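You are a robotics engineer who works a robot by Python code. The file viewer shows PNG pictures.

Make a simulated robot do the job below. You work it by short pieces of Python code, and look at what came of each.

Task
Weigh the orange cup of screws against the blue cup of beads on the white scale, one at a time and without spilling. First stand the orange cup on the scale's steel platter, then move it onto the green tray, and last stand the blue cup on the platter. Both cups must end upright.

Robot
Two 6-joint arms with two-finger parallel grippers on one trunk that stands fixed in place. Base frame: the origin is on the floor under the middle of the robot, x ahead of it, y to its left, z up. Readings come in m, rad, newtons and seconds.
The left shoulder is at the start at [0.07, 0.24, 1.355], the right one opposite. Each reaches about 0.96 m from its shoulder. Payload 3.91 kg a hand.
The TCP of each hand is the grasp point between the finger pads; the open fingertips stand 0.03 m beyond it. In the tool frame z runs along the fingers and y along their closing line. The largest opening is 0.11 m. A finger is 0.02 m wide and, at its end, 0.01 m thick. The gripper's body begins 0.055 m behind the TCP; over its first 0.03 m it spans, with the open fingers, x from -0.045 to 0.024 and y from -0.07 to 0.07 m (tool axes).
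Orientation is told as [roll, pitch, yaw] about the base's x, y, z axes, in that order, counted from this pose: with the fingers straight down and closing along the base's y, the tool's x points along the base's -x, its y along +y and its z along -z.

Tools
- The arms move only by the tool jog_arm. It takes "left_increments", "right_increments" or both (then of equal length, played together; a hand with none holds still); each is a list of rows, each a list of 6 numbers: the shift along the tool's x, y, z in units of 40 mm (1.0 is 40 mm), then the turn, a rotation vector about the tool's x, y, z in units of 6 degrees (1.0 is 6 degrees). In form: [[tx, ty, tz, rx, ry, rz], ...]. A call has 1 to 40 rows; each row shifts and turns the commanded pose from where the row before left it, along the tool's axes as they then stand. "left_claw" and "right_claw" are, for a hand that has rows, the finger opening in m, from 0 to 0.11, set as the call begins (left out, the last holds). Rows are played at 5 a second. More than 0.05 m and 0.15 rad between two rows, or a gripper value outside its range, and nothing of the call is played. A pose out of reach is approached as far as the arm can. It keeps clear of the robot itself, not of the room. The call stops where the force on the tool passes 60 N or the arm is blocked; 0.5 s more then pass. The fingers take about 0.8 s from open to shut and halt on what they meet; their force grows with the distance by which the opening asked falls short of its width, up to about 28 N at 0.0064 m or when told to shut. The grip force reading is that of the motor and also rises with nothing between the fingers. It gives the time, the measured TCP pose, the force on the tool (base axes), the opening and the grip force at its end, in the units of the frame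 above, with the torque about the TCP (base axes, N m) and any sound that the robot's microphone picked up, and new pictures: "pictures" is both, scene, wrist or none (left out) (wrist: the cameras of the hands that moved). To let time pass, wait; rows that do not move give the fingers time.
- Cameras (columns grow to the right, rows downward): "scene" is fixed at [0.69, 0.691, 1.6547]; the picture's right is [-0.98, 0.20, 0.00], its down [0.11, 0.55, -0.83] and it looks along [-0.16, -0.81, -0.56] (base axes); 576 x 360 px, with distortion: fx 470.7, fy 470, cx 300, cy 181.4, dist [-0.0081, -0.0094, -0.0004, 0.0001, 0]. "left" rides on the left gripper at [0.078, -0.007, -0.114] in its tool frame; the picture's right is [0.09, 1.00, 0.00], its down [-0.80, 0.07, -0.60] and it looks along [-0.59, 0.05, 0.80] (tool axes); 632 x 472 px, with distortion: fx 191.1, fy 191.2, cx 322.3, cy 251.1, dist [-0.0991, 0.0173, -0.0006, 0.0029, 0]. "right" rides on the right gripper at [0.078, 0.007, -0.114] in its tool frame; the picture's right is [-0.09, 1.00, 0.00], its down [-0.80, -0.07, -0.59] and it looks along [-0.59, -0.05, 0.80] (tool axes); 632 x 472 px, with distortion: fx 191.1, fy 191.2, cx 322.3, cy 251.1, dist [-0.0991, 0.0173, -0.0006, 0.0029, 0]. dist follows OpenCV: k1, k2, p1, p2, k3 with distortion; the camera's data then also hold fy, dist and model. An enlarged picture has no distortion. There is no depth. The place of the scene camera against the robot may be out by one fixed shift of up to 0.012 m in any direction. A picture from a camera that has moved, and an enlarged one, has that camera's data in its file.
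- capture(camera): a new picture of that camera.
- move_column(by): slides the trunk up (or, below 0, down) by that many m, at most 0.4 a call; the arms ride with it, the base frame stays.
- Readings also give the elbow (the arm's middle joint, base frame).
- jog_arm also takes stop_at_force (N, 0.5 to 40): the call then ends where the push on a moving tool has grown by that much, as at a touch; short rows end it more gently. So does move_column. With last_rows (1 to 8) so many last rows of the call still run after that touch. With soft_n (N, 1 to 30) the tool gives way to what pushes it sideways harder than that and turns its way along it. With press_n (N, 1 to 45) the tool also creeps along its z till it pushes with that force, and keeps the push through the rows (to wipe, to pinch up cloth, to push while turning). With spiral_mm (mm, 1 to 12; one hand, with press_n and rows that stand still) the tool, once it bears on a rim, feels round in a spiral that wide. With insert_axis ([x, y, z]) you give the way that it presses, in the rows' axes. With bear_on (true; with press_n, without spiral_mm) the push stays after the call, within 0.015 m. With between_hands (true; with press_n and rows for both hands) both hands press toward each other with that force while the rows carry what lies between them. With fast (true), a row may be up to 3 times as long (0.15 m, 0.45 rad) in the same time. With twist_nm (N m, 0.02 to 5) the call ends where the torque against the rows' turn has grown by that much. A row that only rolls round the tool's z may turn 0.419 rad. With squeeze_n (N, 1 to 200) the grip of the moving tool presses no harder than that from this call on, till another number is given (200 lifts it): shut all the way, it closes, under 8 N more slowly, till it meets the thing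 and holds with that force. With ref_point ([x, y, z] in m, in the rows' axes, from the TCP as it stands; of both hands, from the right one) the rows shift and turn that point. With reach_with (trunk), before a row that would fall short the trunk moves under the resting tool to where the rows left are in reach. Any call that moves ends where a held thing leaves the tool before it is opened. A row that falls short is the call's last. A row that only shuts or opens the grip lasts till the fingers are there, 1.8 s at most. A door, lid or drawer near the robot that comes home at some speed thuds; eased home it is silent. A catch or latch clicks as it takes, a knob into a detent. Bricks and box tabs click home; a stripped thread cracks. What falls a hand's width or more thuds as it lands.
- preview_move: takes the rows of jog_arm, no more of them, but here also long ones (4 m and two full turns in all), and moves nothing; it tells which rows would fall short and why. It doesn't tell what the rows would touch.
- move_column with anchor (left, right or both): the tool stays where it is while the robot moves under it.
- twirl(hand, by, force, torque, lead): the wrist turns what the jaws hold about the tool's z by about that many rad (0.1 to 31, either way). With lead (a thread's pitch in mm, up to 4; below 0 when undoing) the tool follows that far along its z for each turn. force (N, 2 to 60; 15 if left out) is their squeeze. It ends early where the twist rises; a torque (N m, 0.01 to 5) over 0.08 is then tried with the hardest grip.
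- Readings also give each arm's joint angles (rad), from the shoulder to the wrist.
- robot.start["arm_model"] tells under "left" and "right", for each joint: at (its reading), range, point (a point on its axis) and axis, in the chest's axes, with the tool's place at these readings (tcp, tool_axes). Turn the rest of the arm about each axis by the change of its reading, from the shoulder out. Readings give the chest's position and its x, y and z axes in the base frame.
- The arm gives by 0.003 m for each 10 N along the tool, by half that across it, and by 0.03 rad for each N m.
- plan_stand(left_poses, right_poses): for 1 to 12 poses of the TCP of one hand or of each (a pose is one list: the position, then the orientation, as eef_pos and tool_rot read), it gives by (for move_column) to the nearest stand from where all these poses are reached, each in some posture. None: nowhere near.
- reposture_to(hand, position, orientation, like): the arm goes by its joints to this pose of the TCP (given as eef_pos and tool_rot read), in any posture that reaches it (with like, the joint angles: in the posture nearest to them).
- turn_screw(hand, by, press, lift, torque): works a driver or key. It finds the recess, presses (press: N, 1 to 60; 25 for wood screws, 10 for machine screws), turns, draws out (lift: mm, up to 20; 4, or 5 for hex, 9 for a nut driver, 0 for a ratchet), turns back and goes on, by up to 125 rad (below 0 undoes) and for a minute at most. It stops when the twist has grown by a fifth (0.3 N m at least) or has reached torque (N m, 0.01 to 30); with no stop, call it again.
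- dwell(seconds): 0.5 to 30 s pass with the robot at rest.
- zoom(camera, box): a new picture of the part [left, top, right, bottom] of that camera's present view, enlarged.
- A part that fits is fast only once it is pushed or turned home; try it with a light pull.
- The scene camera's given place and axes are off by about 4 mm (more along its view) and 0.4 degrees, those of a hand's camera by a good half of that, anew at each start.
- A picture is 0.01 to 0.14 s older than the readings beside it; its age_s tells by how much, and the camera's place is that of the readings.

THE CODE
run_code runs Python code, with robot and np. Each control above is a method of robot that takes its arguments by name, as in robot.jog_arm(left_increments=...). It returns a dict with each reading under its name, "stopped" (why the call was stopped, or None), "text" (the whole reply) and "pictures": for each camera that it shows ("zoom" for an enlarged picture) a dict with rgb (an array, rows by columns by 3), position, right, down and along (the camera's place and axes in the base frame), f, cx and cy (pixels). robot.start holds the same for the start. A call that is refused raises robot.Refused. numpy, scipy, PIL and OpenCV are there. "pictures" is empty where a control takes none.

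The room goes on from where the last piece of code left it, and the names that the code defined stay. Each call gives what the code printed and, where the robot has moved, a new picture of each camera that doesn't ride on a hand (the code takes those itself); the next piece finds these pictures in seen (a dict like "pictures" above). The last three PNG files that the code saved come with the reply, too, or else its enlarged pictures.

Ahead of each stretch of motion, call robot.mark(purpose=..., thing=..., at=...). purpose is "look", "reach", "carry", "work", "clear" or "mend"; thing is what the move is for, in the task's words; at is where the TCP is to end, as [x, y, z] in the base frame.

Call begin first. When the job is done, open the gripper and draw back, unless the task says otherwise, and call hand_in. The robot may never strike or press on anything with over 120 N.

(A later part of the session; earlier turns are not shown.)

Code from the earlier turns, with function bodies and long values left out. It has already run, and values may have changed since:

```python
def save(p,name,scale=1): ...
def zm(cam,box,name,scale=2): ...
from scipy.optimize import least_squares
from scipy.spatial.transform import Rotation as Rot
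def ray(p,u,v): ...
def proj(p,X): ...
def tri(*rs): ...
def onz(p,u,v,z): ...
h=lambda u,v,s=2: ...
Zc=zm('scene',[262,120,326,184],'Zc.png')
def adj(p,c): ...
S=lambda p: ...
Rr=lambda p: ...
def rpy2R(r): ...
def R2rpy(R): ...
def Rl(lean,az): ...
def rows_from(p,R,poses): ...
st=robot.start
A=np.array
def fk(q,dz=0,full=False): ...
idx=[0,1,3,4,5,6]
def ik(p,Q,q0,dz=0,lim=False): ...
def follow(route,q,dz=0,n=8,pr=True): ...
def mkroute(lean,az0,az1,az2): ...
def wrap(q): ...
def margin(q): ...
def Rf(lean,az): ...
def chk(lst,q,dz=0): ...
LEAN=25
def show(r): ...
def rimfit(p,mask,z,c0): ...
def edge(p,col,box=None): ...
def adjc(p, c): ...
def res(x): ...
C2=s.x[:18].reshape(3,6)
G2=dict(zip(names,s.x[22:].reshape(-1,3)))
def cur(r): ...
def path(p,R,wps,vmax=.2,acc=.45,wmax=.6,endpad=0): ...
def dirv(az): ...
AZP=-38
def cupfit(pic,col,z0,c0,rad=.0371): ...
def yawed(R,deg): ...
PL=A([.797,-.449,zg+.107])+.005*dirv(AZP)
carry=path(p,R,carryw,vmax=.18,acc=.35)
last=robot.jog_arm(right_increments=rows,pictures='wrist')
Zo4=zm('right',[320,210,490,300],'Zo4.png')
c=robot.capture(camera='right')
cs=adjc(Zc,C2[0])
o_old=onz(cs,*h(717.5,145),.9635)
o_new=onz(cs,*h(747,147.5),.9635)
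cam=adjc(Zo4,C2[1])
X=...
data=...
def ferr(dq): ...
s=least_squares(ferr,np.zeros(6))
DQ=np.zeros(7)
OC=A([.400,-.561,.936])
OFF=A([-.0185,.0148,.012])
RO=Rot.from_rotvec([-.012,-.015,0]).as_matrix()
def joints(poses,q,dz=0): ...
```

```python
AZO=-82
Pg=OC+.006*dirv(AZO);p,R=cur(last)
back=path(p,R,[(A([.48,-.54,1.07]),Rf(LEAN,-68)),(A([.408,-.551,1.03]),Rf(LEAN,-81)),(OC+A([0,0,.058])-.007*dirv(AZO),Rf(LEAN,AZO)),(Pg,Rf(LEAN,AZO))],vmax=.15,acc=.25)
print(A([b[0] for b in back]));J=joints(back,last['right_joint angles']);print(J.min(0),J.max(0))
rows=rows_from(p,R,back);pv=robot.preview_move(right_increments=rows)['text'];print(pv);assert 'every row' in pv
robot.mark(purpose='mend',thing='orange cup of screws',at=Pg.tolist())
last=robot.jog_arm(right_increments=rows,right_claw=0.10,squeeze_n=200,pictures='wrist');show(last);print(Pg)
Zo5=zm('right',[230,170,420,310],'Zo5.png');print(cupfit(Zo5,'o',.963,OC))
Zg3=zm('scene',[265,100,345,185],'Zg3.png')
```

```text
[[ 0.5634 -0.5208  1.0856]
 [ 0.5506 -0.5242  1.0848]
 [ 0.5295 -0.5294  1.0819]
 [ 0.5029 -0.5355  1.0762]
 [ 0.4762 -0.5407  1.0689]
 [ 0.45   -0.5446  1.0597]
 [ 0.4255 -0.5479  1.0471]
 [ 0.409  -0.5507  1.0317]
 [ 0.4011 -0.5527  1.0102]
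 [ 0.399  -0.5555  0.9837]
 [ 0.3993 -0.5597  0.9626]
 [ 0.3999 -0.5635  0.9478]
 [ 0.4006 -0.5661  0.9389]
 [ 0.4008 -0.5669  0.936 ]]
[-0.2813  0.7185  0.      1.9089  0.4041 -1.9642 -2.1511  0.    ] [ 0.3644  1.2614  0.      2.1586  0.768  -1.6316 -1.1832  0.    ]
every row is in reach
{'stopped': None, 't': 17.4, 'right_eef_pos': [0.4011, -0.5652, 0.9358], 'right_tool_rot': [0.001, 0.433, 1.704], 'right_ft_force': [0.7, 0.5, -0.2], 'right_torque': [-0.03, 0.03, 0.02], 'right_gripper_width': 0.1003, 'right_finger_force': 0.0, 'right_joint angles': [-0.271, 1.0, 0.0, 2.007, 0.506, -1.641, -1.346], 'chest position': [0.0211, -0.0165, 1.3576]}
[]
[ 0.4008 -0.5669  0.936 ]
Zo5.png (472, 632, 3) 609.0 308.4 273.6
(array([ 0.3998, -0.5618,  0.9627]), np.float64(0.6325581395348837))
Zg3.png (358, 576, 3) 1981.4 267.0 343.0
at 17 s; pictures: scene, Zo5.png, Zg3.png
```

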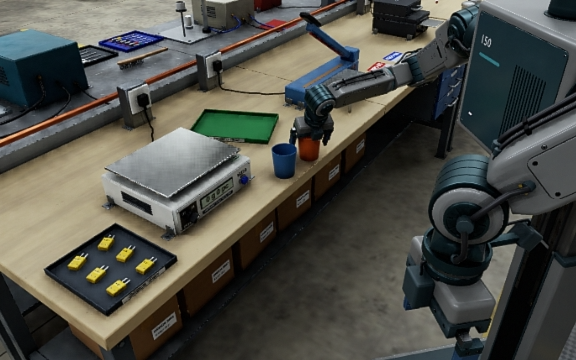

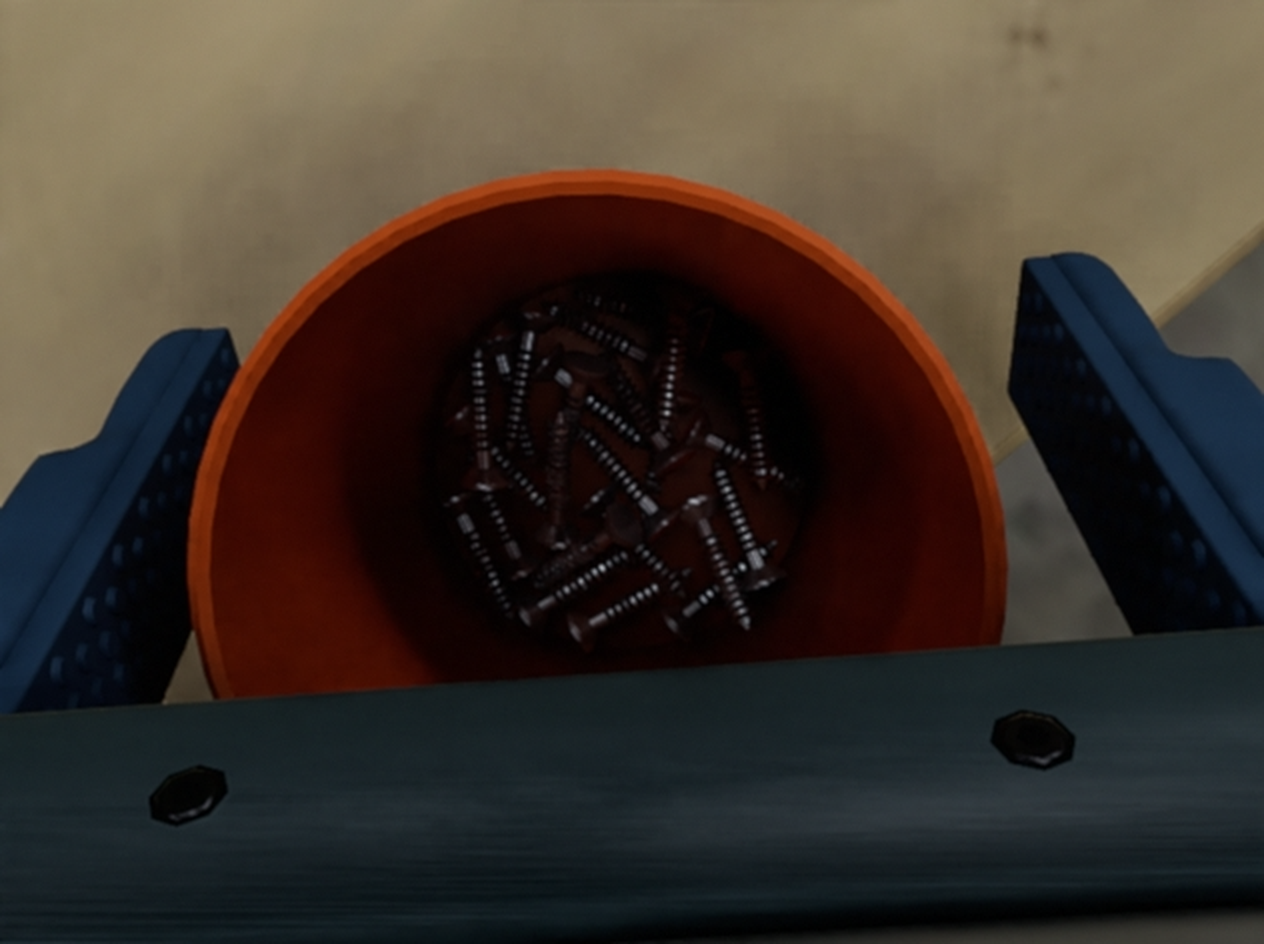

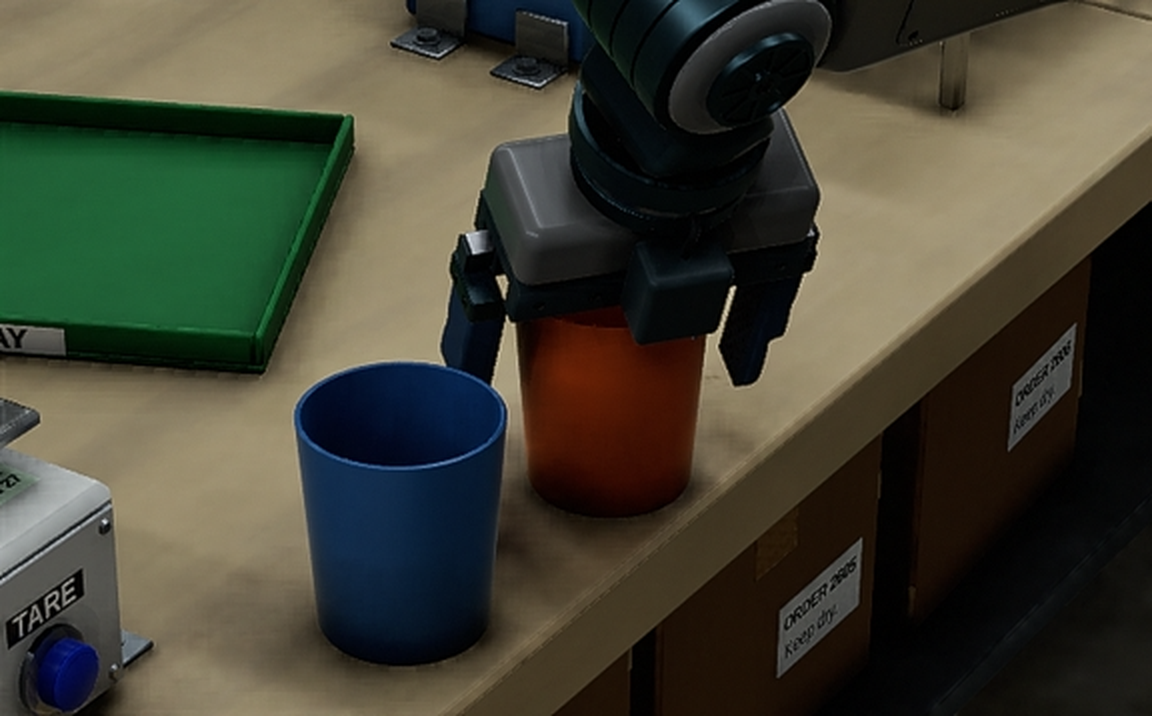

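```python
r1=robot.jog_arm(right_increments=[[0]*6],right_claw=0.0);show(r1)
Zo6=robot.zoom(camera='right',box=[230,170,420,310])['pictures']['zoom'];print(cupfit(Zo6,'o',.963,OC))
p,R=cur(r1);zg=p[2];Rg=R
if 0.066<r1['right_gripper_width']<0.077 and r1['right_finger_force']>20:
    up=path(p,R,[(p+A([.001,-.001,.015]),R)],vmax=.05,acc=.15)
    robot.mark(purpose='carry',thing='orange cup of screws',at=PL.tolist())
    last=robot.jog_arm(right_increments=rows_from(p,R,up)+[[0]*6]*3);show(last)
    Zo7=zm('right',[230,170,420,310],'Zo7.png');print(cupfit(Zo7,'o',.975,OC))
    Zg4=zm('scene',[265,100,345,185],'Zg4.png')
```

```text
{'stopped': None, 't': 18.7, 'right_eef_pos': [0.4016, -0.5655, 0.9361], 'right_tool_rot': [0.01, 0.432, 1.71], 'right_ft_force': [-0.4, 0.9, 1.3], 'right_torque': [0.02, 0.09, -0.03], 'right_gripper_width': 0.0724, 'right_finger_force': 26.5, 'right_joint angles': [-0.267, 1.002, 0.0, 2.005, 0.511, -1.642, -1.354], 'chest position': [0.0211, -0.0162, 1.3576]}
[]
(array([ 0.3978, -0.5623,  0.9616]), np.float64(0.6355140186915887))
{'stopped': None, 't': 20.2, 'right_eef_pos': [0.3989, -0.5666, 0.9521], 'right_tool_rot': [0.005, 0.431, 1.709], 'right_ft_force': [-0.2, 0.1, -0.6], 'right_torque': [0.0, 0.02, -0.02], 'right_gripper_width': 0.0724, 'right_finger_force': 26.7, 'right_joint angles': [-0.276, 1.056, 0.0, 2.032, 0.559, -1.646, -1.316], 'chest position': [0.0211, -0.0167, 1.3576]}
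[]
Zo7.png (472, 632, 3) 609.0 308.4 273.6
(array([ 0.3977, -0.5626,  0.9779]), np.float64(0.6372093023255814))
Zg4.png (358, 576, 3) 1981.4 267.0 343.0
at 20 s; pictures: scene, Zo7.png, Zg4.png
```

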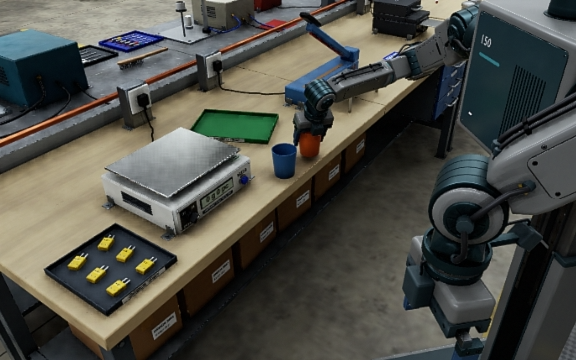

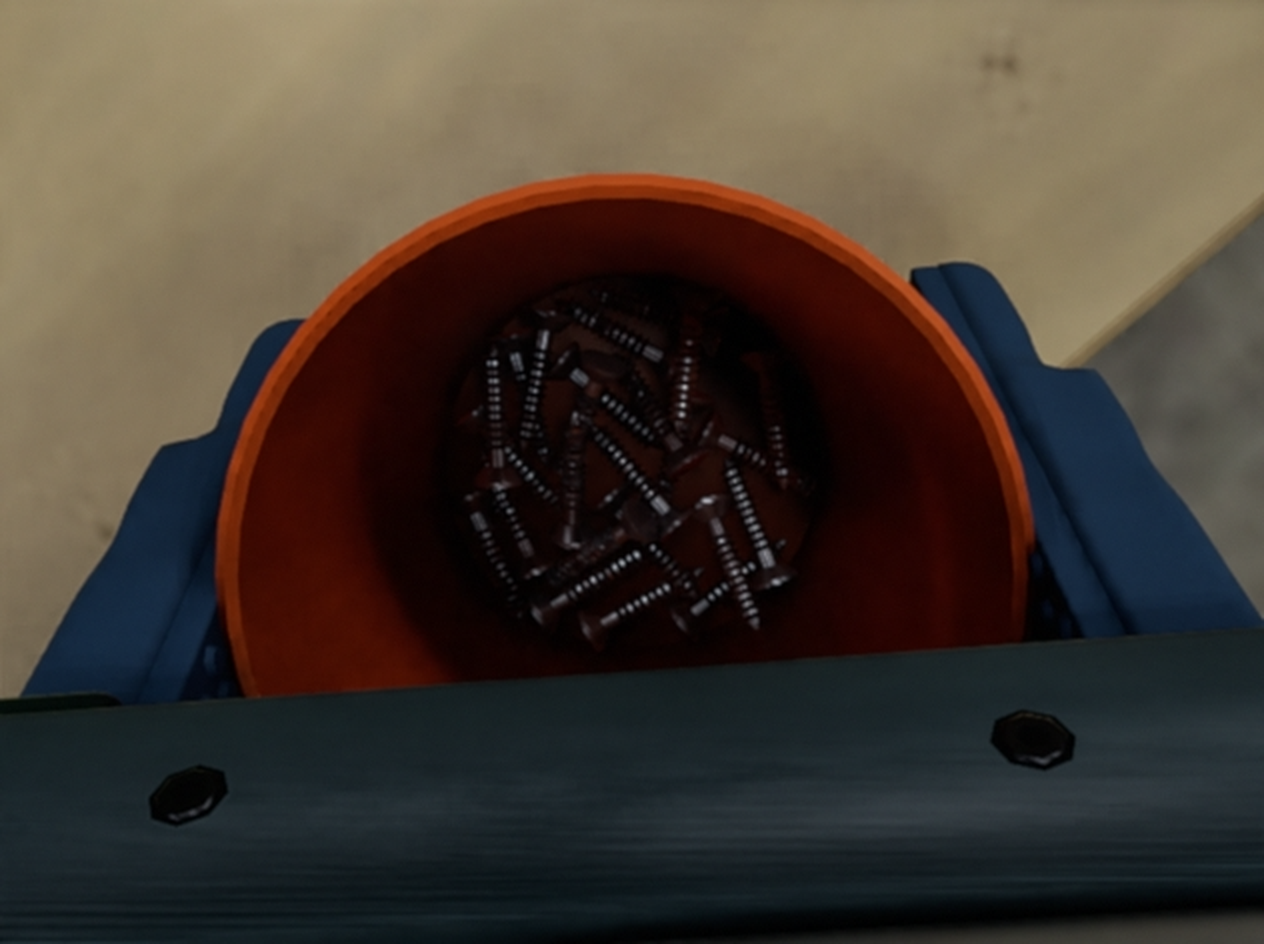

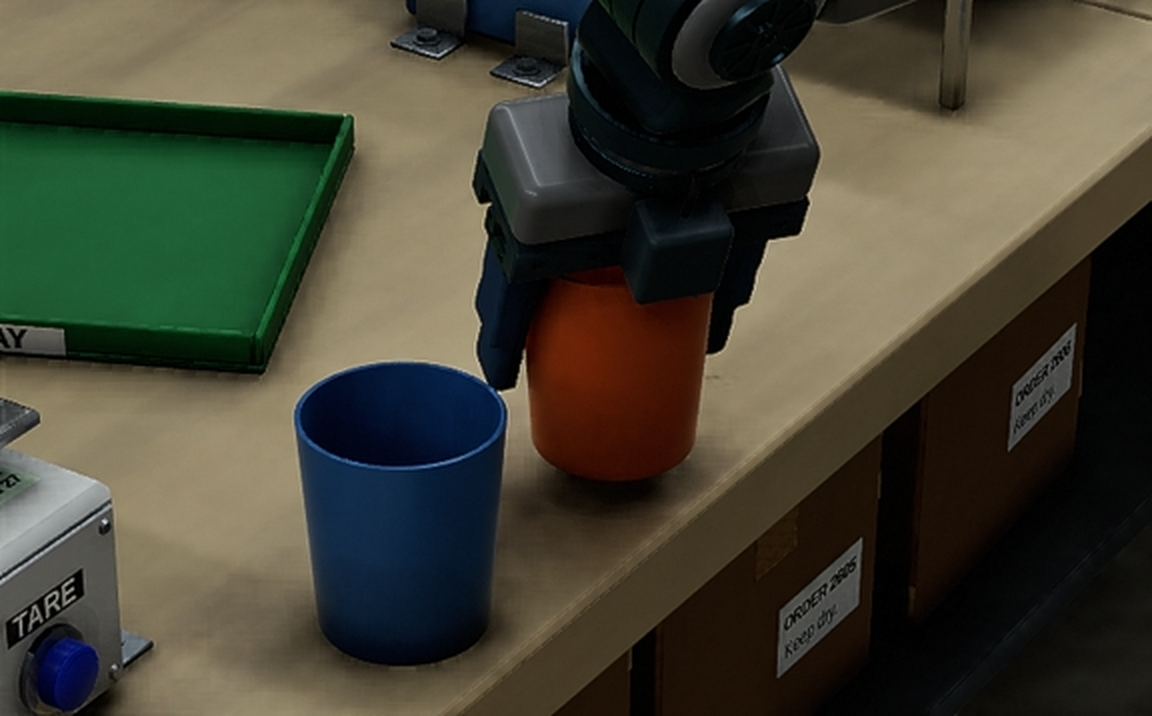

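```python
p,R=cur(last)
PL=A([.798,-.449,zg+.107])+.004*dirv(AZP)
carryw=[(p+A([.008,0,.05]),R),(A([.445,-.56,1.055]),yawed(R,7)),(A([.55,-.527,1.075]),yawed(R,28)),(PL+A([-.05,-.012,.03]),yawed(R,42)),(PL+A([0,0,.010]),yawed(R,44))]
carry=path(p,R,carryw,vmax=.16,acc=.25);rows=rows_from(p,R,carry)
J=joints(carry,last['right_joint angles']);print(len(rows),J.min(0),J.max(0))
pv=robot.preview_move(right_increments=rows)['text'];print(pv)
assert 'every row' in pv
robot.mark(purpose='carry',thing='orange cup of screws',at=PL.tolist())
last=robot.jog_arm(right_increments=rows,pictures='wrist');show(last)
R5=last['pictures']['right'];save(R5,'R5.png',2)
Zs3=zm('scene',[110,70,270,230],'Zs3.png')
```

```text
20 [-0.2909  0.2514  0.      1.1064 -0.0538 -1.9368 -2.6467  0.    ] [ 0.8598  1.2538  0.      2.1054  0.7669 -1.5859 -1.2216  0.    ]
every row is in reach
{'stopped': None, 't': 25.3, 'right_eef_pos': [0.8032, -0.4521, 1.0523], 'right_tool_rot': [0.006, 0.435, 2.469], 'right_ft_force': [0.7, -0.8, -0.5], 'right_torque': [0.0, -0.03, 0.04], 'right_gripper_width': 0.0724, 'right_finger_force': 26.4, 'right_joint angles': [0.866, 0.255, 0.0, 1.107, -0.056, -1.588, -2.641], 'chest position': [0.0228, -0.0155, 1.3571]}
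[]
Zs3.png (358, 576, 3) 1051.0 534.0 249.4
at 25 s; pictures: scene, R5.png, Zs3.png
```

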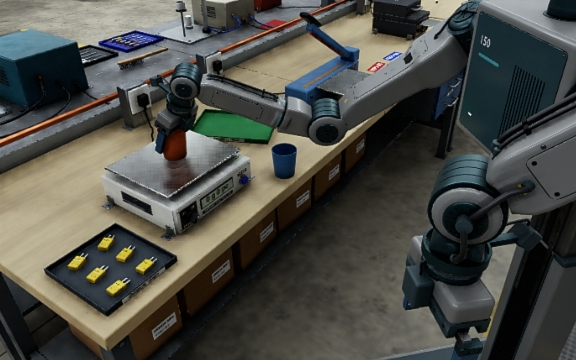

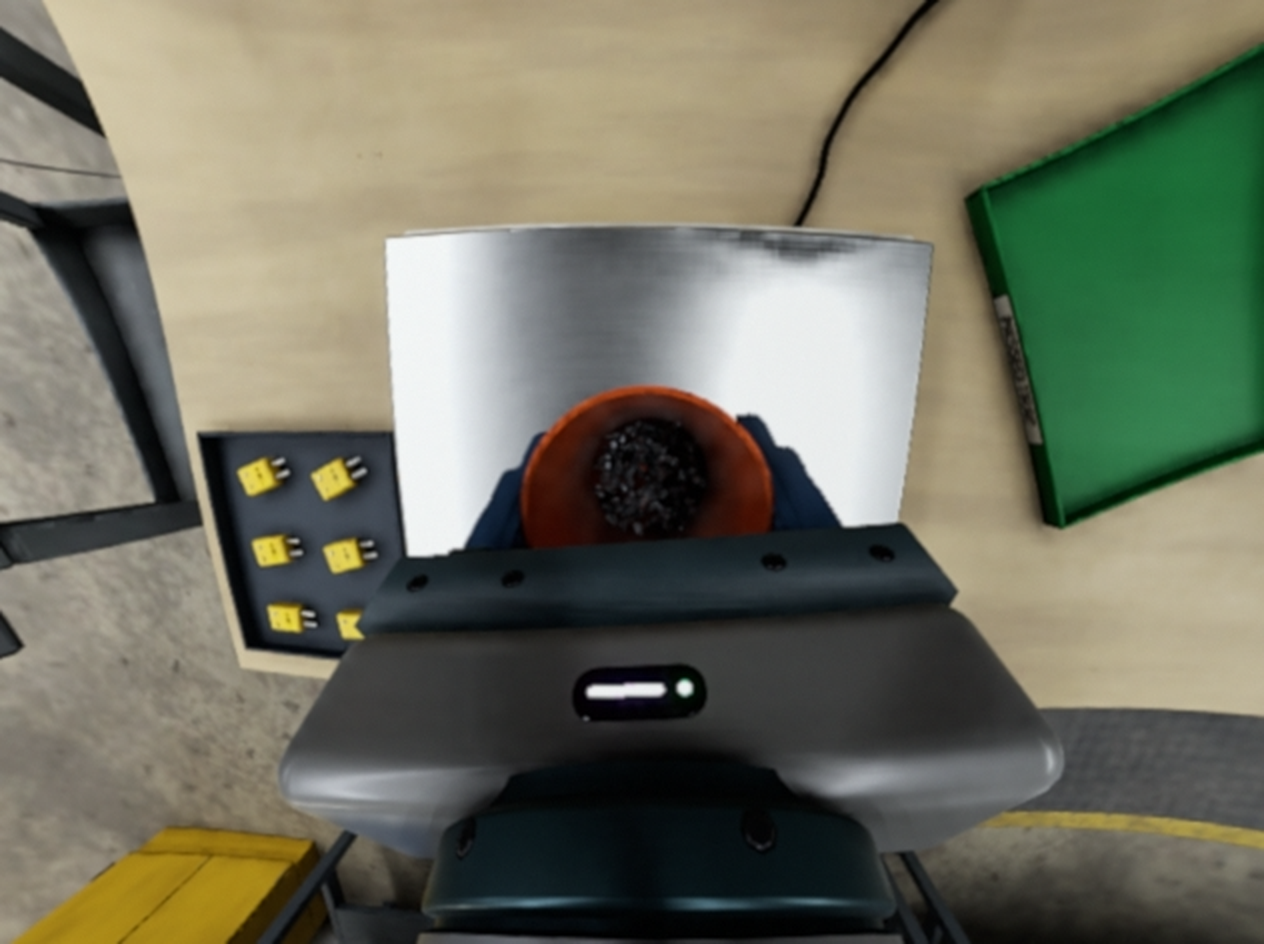

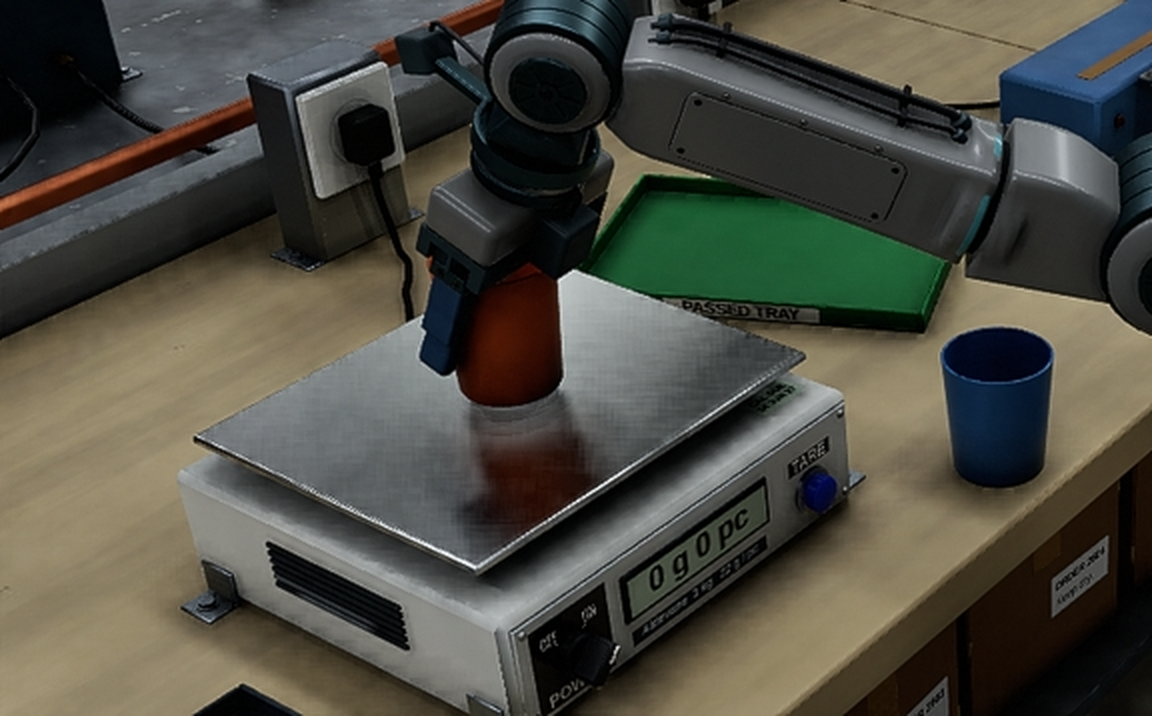

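```python
def lower(last,dist,step=.002,f=2.0):
    p,R=cur(last);n=int(round(dist/step))
    return robot.jog_arm(right_increments=rows_from(p,R,[(p-A([0,0,step*(i+1)]),R) for i in range(n)]),stop_at_force=f)
last=lower(last,.016);show(last)
Zs4=zm('scene',[130,110,260,230],'Zs4.png')
```

```text
{'stopped': "stopped in row 7 (right hand): the force on the tool changed by as much as was asked; the commanded pose now lies on the row's line, as far along as the tool got", 't': 27.2, 'right_eef_pos': [0.8022, -0.4544, 1.0441], 'right_tool_rot': [0.006, 0.433, 2.469], 'right_ft_force': [0.0, -0.3, 0.9], 'right_torque': [-0.01, 0.01, 0.0], 'right_gripper_width': 0.0724, 'right_finger_force': 26.1, 'right_joint angles': [0.857, 0.255, 0.0, 1.101, -0.054, -1.574, -2.639], 'chest position': [0.0225, -0.0153, 1.3571]}
[]
Zs4.png (358, 576, 3) 1401.8 601.0 213.1
at 27 s; pictures: scene, Zs4.png
```

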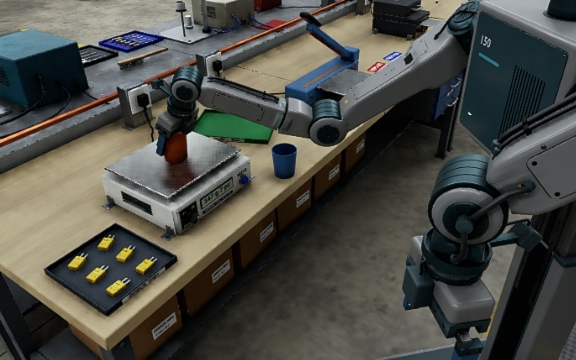

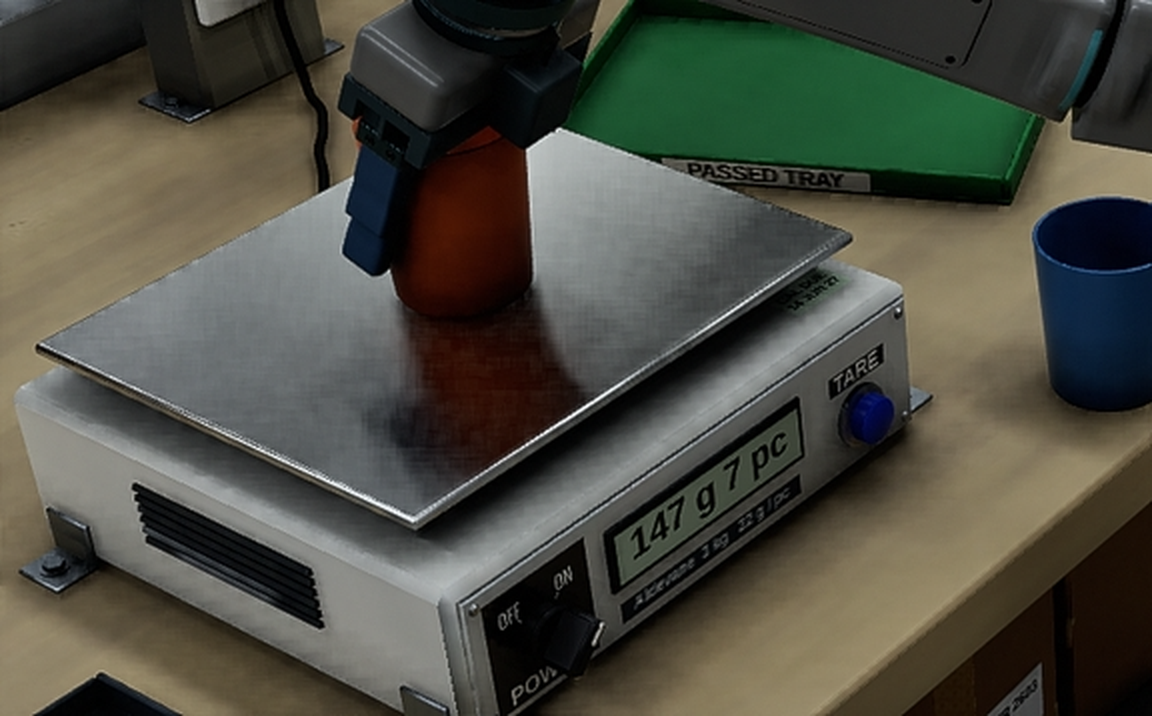

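```python
robot.mark(purpose='clear',thing='orange cup of screws',at=last['right_eef_pos'])
last=robot.jog_arm(right_increments=[[0]*6],right_claw=0.11);show(last)
Zd1=zm('scene',[185,165,255,225],'Zd1.png',1)
last=robot.dwell(seconds=2.0);show(last)
Zs5=zm('scene',[130,110,260,230],'Zs5.png')
Zo8=zm('right',[230,170,420,310],'Zo8.png');print(cupfit(Zo8,'o',1.07,PL))
```

```text
{'stopped': None, 't': 28.6, 'right_eef_pos': [0.8024, -0.4538, 1.0443], 'right_tool_rot': [0.005, 0.433, 2.469], 'right_ft_force': [-0.5, 0.0, 1.2], 'right_torque': [-0.01, 0.01, -0.01], 'right_gripper_width': 0.1098, 'right_finger_force': 0.1, 'right_joint angles': [0.859, 0.255, 0.0, 1.098, -0.052, -1.574, -2.639], 'chest position': [0.0226, -0.0155, 1.3571]}
[]
Zd1.png (358, 576, 3) 2805.6 765.0 97.8
{'stopped': None, 't': 30.6, 'right_eef_pos': [0.8023, -0.4536, 1.0442], 'right_tool_rot': [0.003, 0.431, 2.467], 'right_ft_force': [0.0, 0.5, 0.3], 'right_torque': [0.02, 0.02, -0.03], 'right_gripper_width': 0.1098, 'right_finger_force': 0.1, 'right_joint angles': [0.859, 0.255, 0.0, 1.098, -0.052, -1.574, -2.639], 'chest position': [0.0226, -0.0154, 1.3571]}
[]
Zs5.png (358, 576, 3) 1401.8 601.0 213.1
Zo8.png (472, 632, 3) 609.0 308.4 273.6
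(array([ 0.7974, -0.4511,  1.0711]), np.float64(0.6064814814814815))
at 31 s; pictures: scene, Zd1.png, Zs5.png, Zo8.png
```

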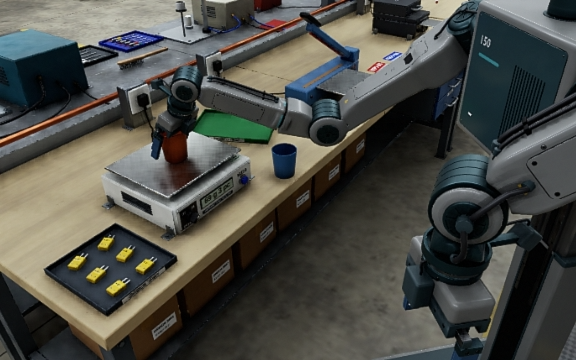

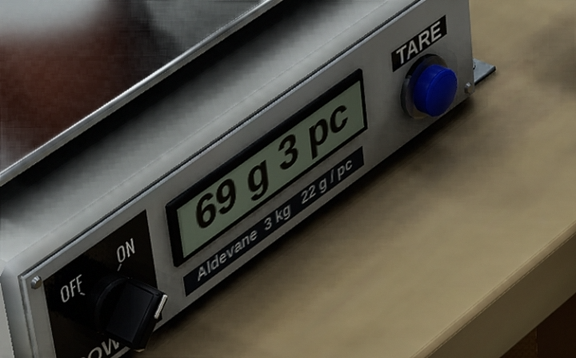

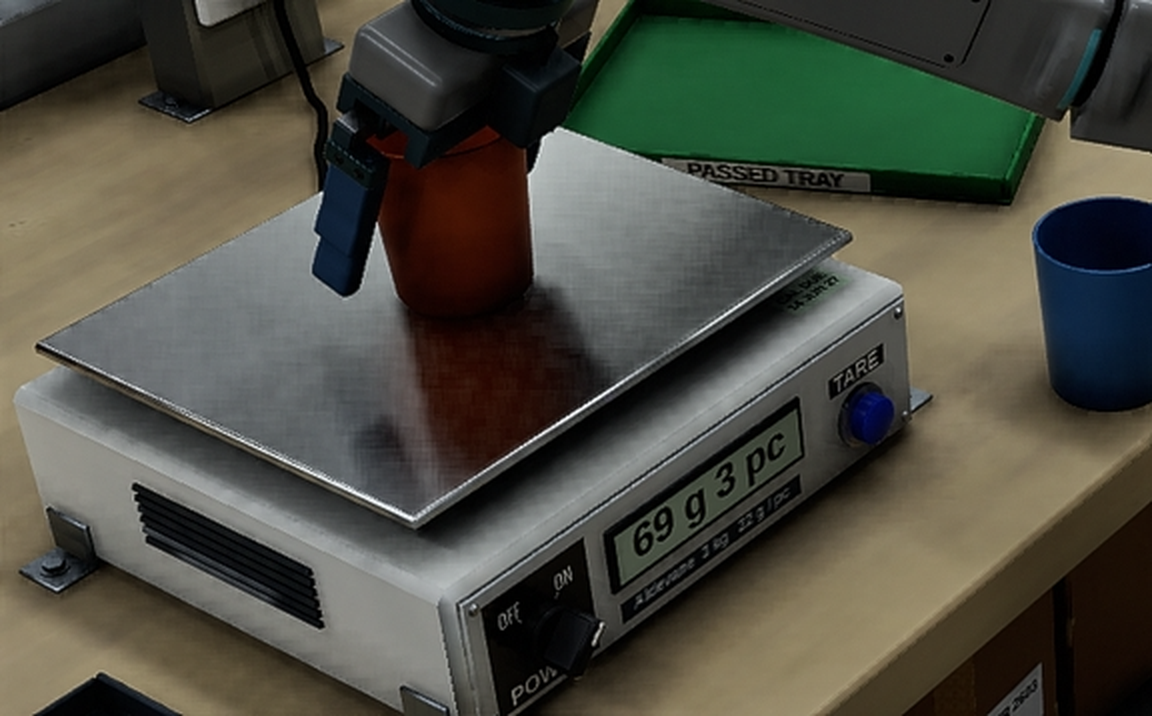

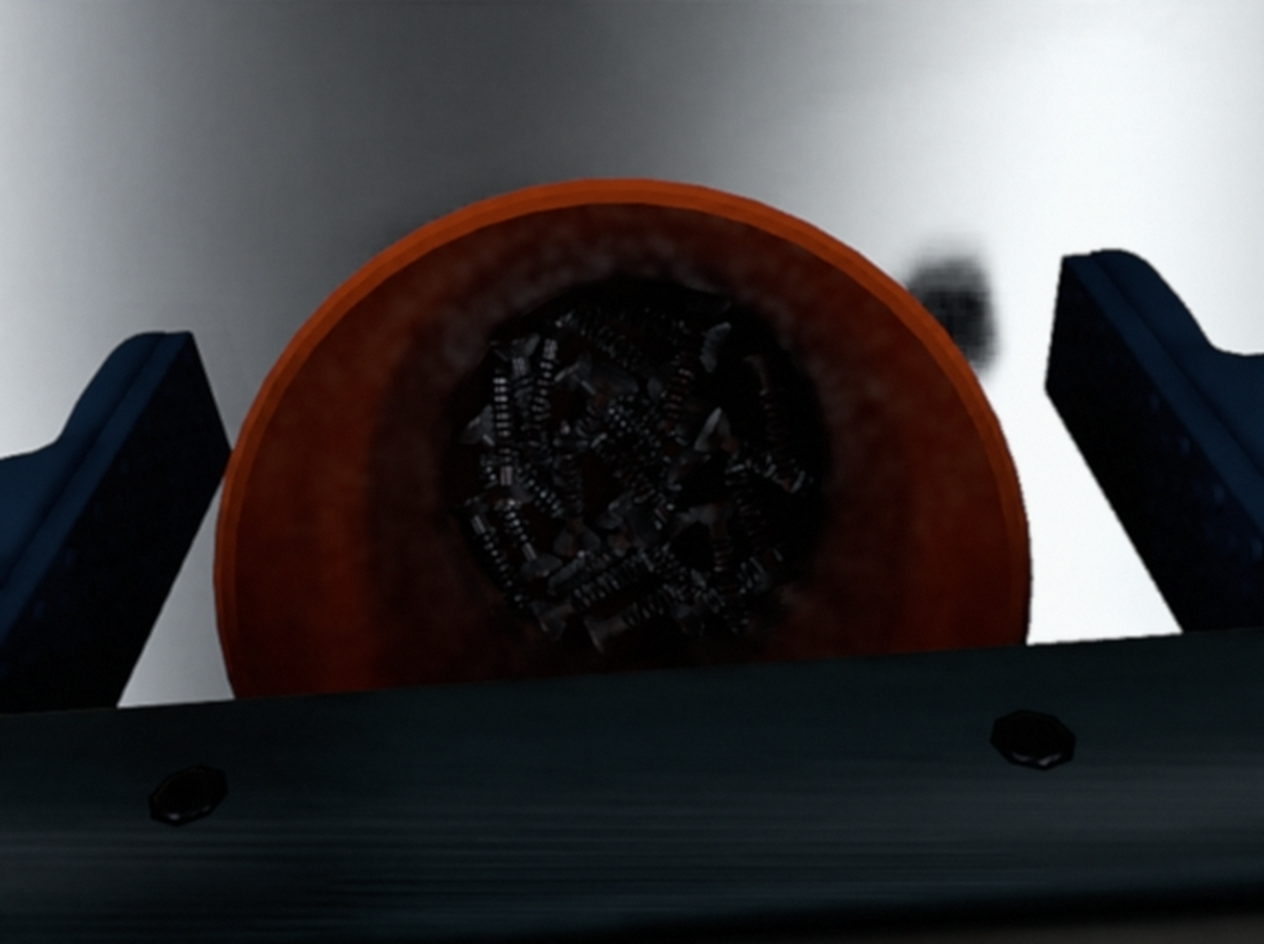

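```python
robot.mark(purpose='reach',thing='orange cup of screws',at=last['right_eef_pos'])
r1=robot.jog_arm(right_increments=[[0]*6],right_claw=0.0);show(r1)
assert 0.068<r1['right_gripper_width']<0.076 and r1['right_finger_force']>20
p,R=cur(r1)
TR=A([.613,-.797,p[2]-.105])+.004*dirv(-58)
u=(TR-p);u[2]=0
cw=[(p+.04*u+A([0,0,.02]),R),(p+.2*u+A([0,0,.03]),yawed(R,-4)),(p+.55*u+A([0,0,.024]),yawed(R,-12)),(p+.87*u+A([0,0,-.03]),yawed(R,-18)),(TR+A([0,0,.009]),yawed(R,-19))]
carry=path(p,R,cw,vmax=.16,acc=.22);rows=rows_from(p,R,carry)
print(A([c[0] for c in carry]))
J=joints(carry,r1['right_joint angles']);print(len(rows),J.min(0),J.max(0))
pv=robot.preview_move(right_increments=rows)['text'];print(pv)
assert 'every row' in pv
robot.mark(purpose='carry',thing='orange cup of screws',at=TR.tolist())
last=robot.jog_arm(right_increments=rows,pictures='wrist');show(last)
R6=last['pictures']['right'];save(R6,'R6.png',2)
Zs6=zm('scene',[170,60,310,180],'Zs6.png')
```

```text
{'stopped': None, 't': 31.7, 'right_eef_pos': [0.8021, -0.454, 1.0443], 'right_tool_rot': [0.007, 0.436, 2.475], 'right_ft_force': [0.4, -0.5, 0.2], 'right_torque': [-0.01, 0.02, -0.01], 'right_gripper_width': 0.0722, 'right_finger_force': 26.2, 'right_joint angles': [0.855, 0.257, 0.0, 1.101, -0.052, -1.573, -2.646], 'chest position': [0.0227, -0.0155, 1.3571]}
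[]
[[ 0.8012 -0.4557  1.0479]
 [ 0.7981 -0.4613  1.058 ]
 [ 0.7929 -0.471   1.0656]
 [ 0.7843 -0.4869  1.0702]
 [ 0.7718 -0.5102  1.0737]
 [ 0.7573 -0.5371  1.0742]
 [ 0.7427 -0.564   1.0735]
 [ 0.7282 -0.5909  1.0723]
 [ 0.7137 -0.6177  1.0705]
 [ 0.6992 -0.6446  1.0683]
 [ 0.685  -0.671   1.0628]
 [ 0.6712 -0.6964  1.0527]
 [ 0.6582 -0.7207  1.0395]
 [ 0.6457 -0.7437  1.0237]
 [ 0.6344 -0.7646  1.0053]
 [ 0.6265 -0.7794  0.9864]
 [ 0.6211 -0.7892  0.9702]
 [ 0.6177 -0.7956  0.9582]
 [ 0.6158 -0.7992  0.9508]
 [ 0.6151 -0.8004  0.9483]]
20 [ 0.5759  0.256   0.      0.8711 -0.0539 -1.6506 -2.661   0.    ] [ 0.8586  0.8168  0.      1.2209  0.4234 -1.2228 -2.5269  0.    ]
every row is in reach
{'stopped': None, 't': 36.6, 'right_eef_pos': [0.6158, -0.8013, 0.9486], 'right_tool_rot': [0.006, 0.435, 2.143], 'right_ft_force': [-0.1, -0.4, -0.3], 'right_torque': [0.03, -0.02, -0.01], 'right_gripper_width': 0.0722, 'right_finger_force': 24.9, 'right_joint angles': [0.588, 0.817, 0.0, 0.869, 0.422, -1.234, -2.595], 'chest position': [0.0223, -0.0167, 1.358]}
[]
Zs6.png (358, 576, 3) 1401.8 466.9 362.3
at 37 s; pictures: scene, R6.png, Zs6.png
```

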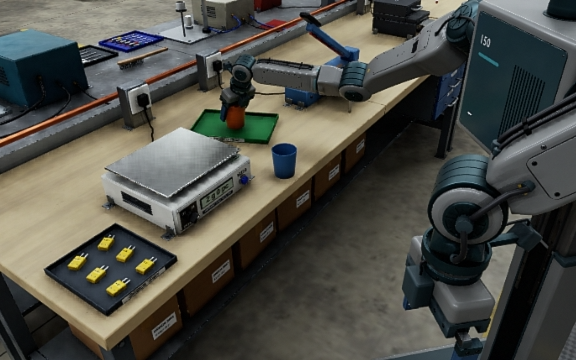

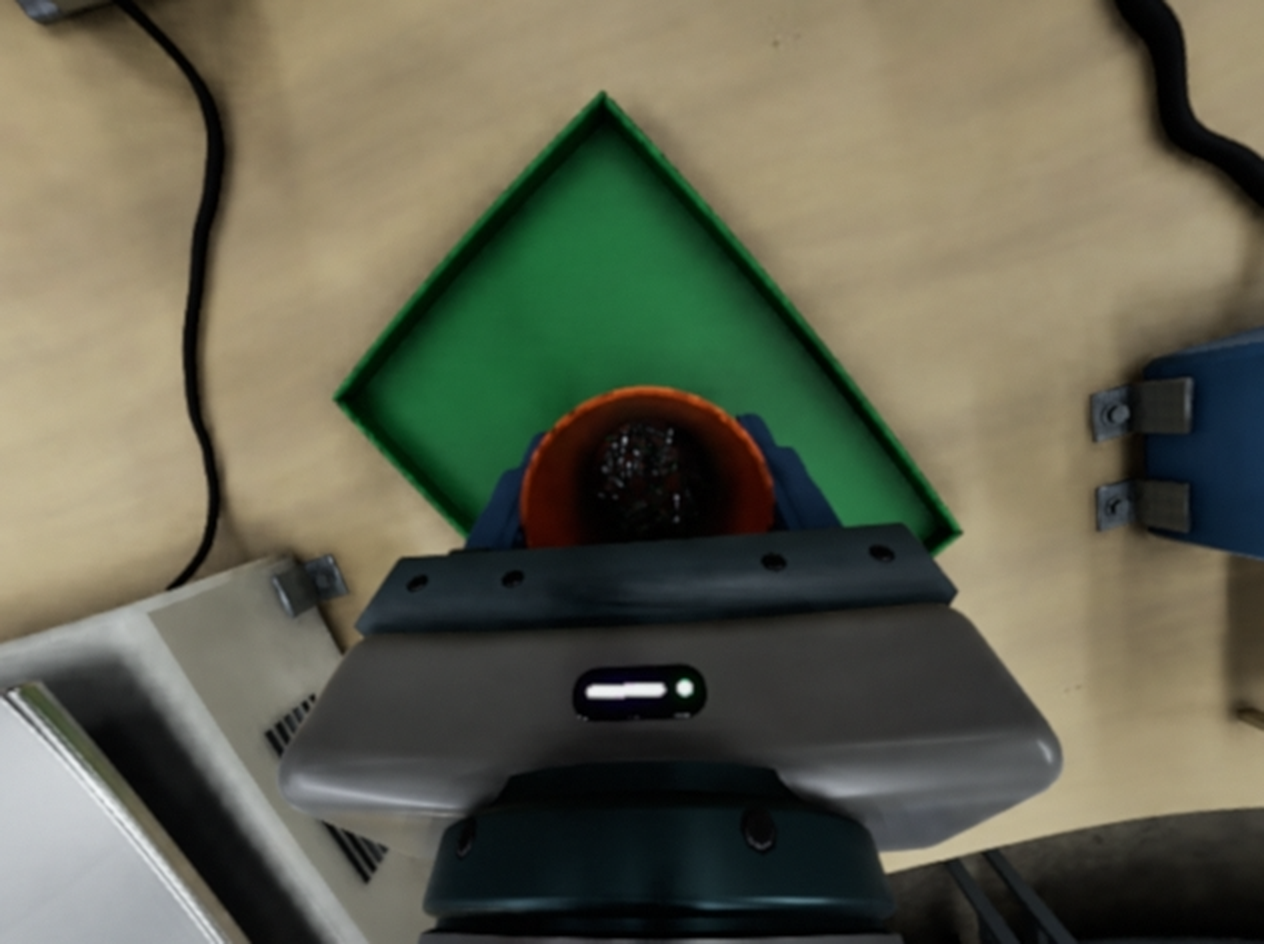

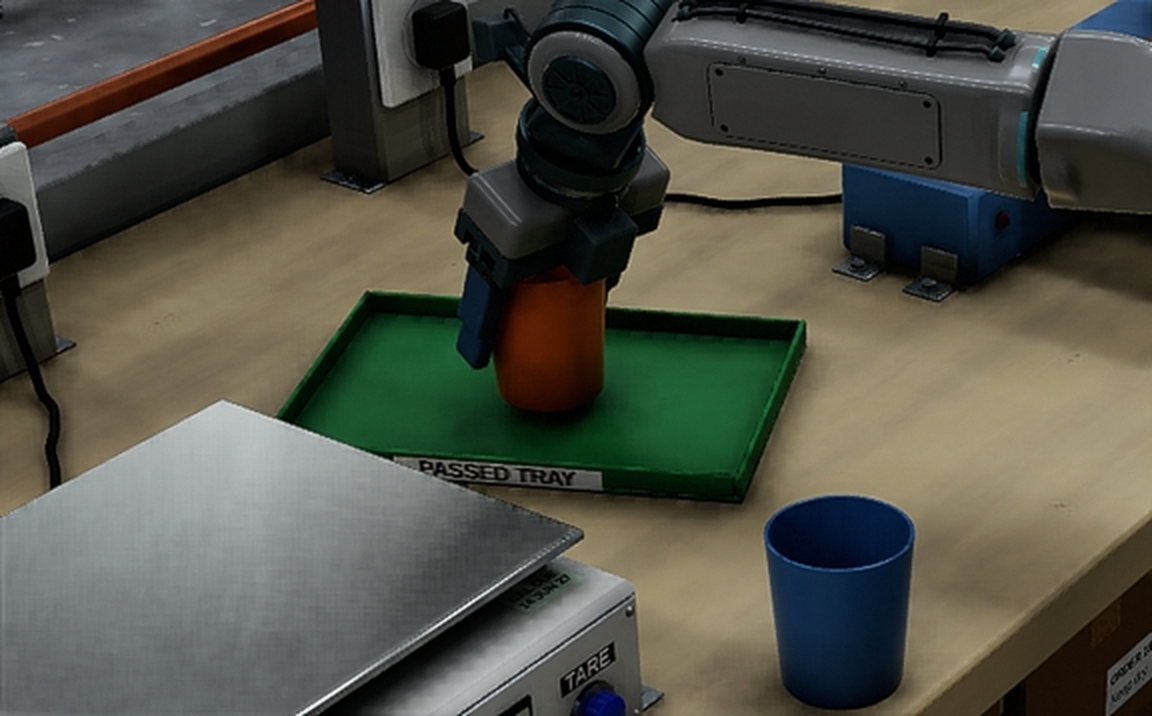

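```python
last=lower(last,.018);show(last)
Zs7=zm('scene',[190,80,290,150],'Zs7.png')
print('blue', onz(adjc(Zs6,C2[0]),*h(839.5,533),.9635), onz(adjc(Zc,C2[0]),*h(466,328.5),.9635),G2['brim'])
```

```text
{'stopped': "stopped in row 7 (right hand): the force on the tool changed by as much as was asked; the commanded pose now lies on the row's line, as far along as the tool got", 't': 38.6, 'right_eef_pos': [0.6151, -0.7997, 0.9392], 'right_tool_rot': [0.006, 0.433, 2.143], 'right_ft_force': [0.5, -0.4, 0.3], 'right_torque': [-0.04, 0.0, -0.01], 'right_gripper_width': 0.0722, 'right_finger_force': 25.8, 'right_joint angles': [0.586, 0.806, 0.0, 0.855, 0.415, -1.216, -2.595], 'chest position': [0.0224, -0.0172, 1.358]}
[]
Zs7.png (358, 576, 3) 2401.9 594.3 518.6
blue [ 0.4931 -0.4787  0.9635] [ 0.493  -0.478   0.9635] [ 0.4923 -0.4786  0.9634]
at 39 s; pictures: scene, Zs7.png
```

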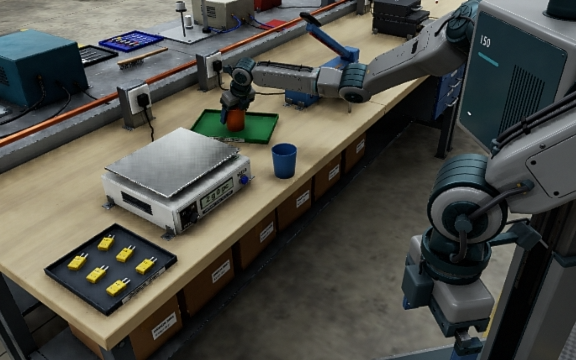

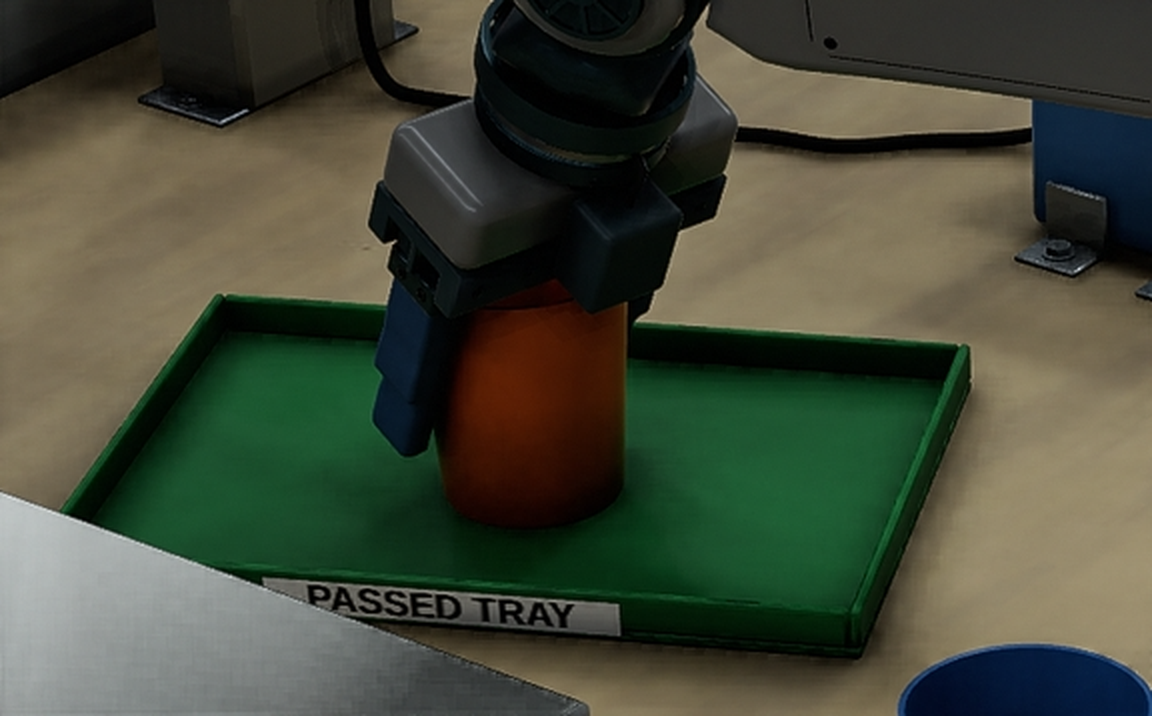

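```python
p,R=cur(last)
AZB=-33;BC=A([.4928,-.4783,.936]);Pb=BC+.005*dirv(AZB);Rb=Rf(LEAN,AZB)
def mkw(p,R): return [(p+A([0,0,.06])-.016*dirv(-57),R),(A([.575,-.725,1.035]),yawed(R,4)),(A([.51,-.55,1.04]),Rf(LEAN,-38)),(BC+A([0,0,.088])-.012*dirv(AZB)+A([0,-.006,0]),Rb),(BC+A([0,0,.055])-.008*dirv(AZB),Rb),(Pb,Rb)]
go=path(p,R,mkw(p,R),vmax=.18,acc=.28)
print(A([c[0] for c in go]))
PL2=A([.798,-.449,1.044])+.004*dirv(AZP)
cw=[(Pb+A([.002,0,.06]),Rb),(A([.52,-.478,1.056]),Rb),(A([.6,-.47,1.073]),Rb),(PL2+A([-.05,-.004,.027]),Rf(LEAN,-37)),(PL2+A([0,0,.008]),Rf(LEAN,AZP))]
nxt=path(Pb,Rb,cw,vmax=.16,acc=.25);print(A([c[0] for c in nxt]))
J=joints(go+nxt,last['right_joint angles']);print(J.min(0),J.max(0))
for seg in (go,go[-1:]+nxt):
    pv=robot.preview_move(right_increments=rows_from(p,R,seg))['text'];print(pv);assert 'every row' in pv
robot.mark(purpose='clear',thing='orange cup of screws',at=(p+A([0,0,.06])).tolist())
r1=robot.jog_arm(right_increments=[[0]*6],right_claw=0.105);show(r1)
assert r1['right_gripper_width']>.1
p,R=cur(r1);go=path(p,R,mkw(p,R),vmax=.18,acc=.28)
robot.mark(purpose='reach',thing='blue cup of beads',at=Pb.tolist())
last=robot.jog_arm(right_increments=rows_from(p,R,go));show(last);print(Pb)
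Zb1=zm('right',[230,170,420,310],'Zb1.png')
Zs8=zm('scene',[190,80,340,190],'Zs8.png')
```

```text
[[ 0.6149 -0.7996  0.9444]
 [ 0.6139 -0.7982  0.9599]
 [ 0.6102 -0.7924  0.9845]
 [ 0.6038 -0.7819  1.0056]
 [ 0.592  -0.7599  1.0231]
 [ 0.5777 -0.7309  1.0343]
 [ 0.5644 -0.6999  1.0365]
 [ 0.552  -0.6676  1.0379]
 [ 0.5402 -0.635   1.039 ]
 [ 0.5288 -0.6023  1.0396]
 [ 0.5172 -0.5696  1.0399]
 [ 0.5052 -0.5375  1.0396]
 [ 0.4947 -0.5109  1.0364]
 [ 0.4871 -0.4913  1.0319]
 [ 0.483  -0.4792  1.0259]
 [ 0.4834 -0.4756  1.0144]
 [ 0.4859 -0.474   0.9924]
 [ 0.4899 -0.4751  0.9673]
 [ 0.4936 -0.4777  0.9498]
 [ 0.4961 -0.4801  0.9394]
 [ 0.497  -0.481   0.936 ]]
[[ 0.497  -0.481   0.941 ]
 [ 0.4972 -0.481   0.956 ]
 [ 0.4982 -0.481   0.9809]
 [ 0.5012 -0.4808  1.0121]
 [ 0.5084 -0.4797  1.0372]
 [ 0.5176 -0.4783  1.0539]
 [ 0.5333 -0.4765  1.0623]
 [ 0.56   -0.4738  1.0691]
 [ 0.5916 -0.4708  1.0728]
 [ 0.6234 -0.4677  1.073 ]
 [ 0.6552 -0.4645  1.0728]
 [ 0.687  -0.4614  1.0724]
 [ 0.7189 -0.4584  1.0718]
 [ 0.7494 -0.4556  1.0711]
 [ 0.773  -0.4537  1.0658]
 [ 0.7887 -0.4524  1.0583]
 [ 0.798  -0.4517  1.0535]
 [ 0.8012 -0.4515  1.052 ]]
[-0.0717  0.2526  0.      0.8645 -0.0497 -1.885  -2.6549  0.    ] [ 0.8545  1.0827  0.      2.1595  0.7362 -1.2173 -2.131   0.    ]
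every row is in reach
every row is in reach
{'stopped': None, 't': 39.4, 'right_eef_pos': [0.6159, -0.7991, 0.9393], 'right_tool_rot': [0.009, 0.437, 2.141], 'right_ft_force': [0.0, -0.4, 0.1], 'right_torque': [-0.02, 0.01, -0.01], 'right_gripper_width': 0.1053, 'right_finger_force': 0.2, 'right_joint angles': [0.583, 0.806, 0.0, 0.857, 0.414, -1.213, -2.594], 'chest position': [0.022, -0.0164, 1.358]}
[]
{'stopped': None, 't': 44.8, 'right_eef_pos': [0.4952, -0.4817, 0.9361], 'right_tool_rot': [-0.004, 0.44, 2.568], 'right_ft_force': [0.9, -1.0, 0.8], 'right_torque': [-0.01, 0.01, -0.01], 'right_gripper_width': 0.1053, 'right_finger_force': 0.1, 'right_joint angles': [-0.077, 0.721, 0.0, 1.991, 0.403, -1.497, -2.316], 'chest position': [0.0211, -0.0155, 1.3558]}
[]
[ 0.497 -0.481  0.936]
Zb1.png (472, 632, 3) 609.0 308.4 273.6
Zs8.png (358, 576, 3) 1530.3 401.8 330.4
at 45 s; pictures: scene, Zb1.png, Zs8.png
```

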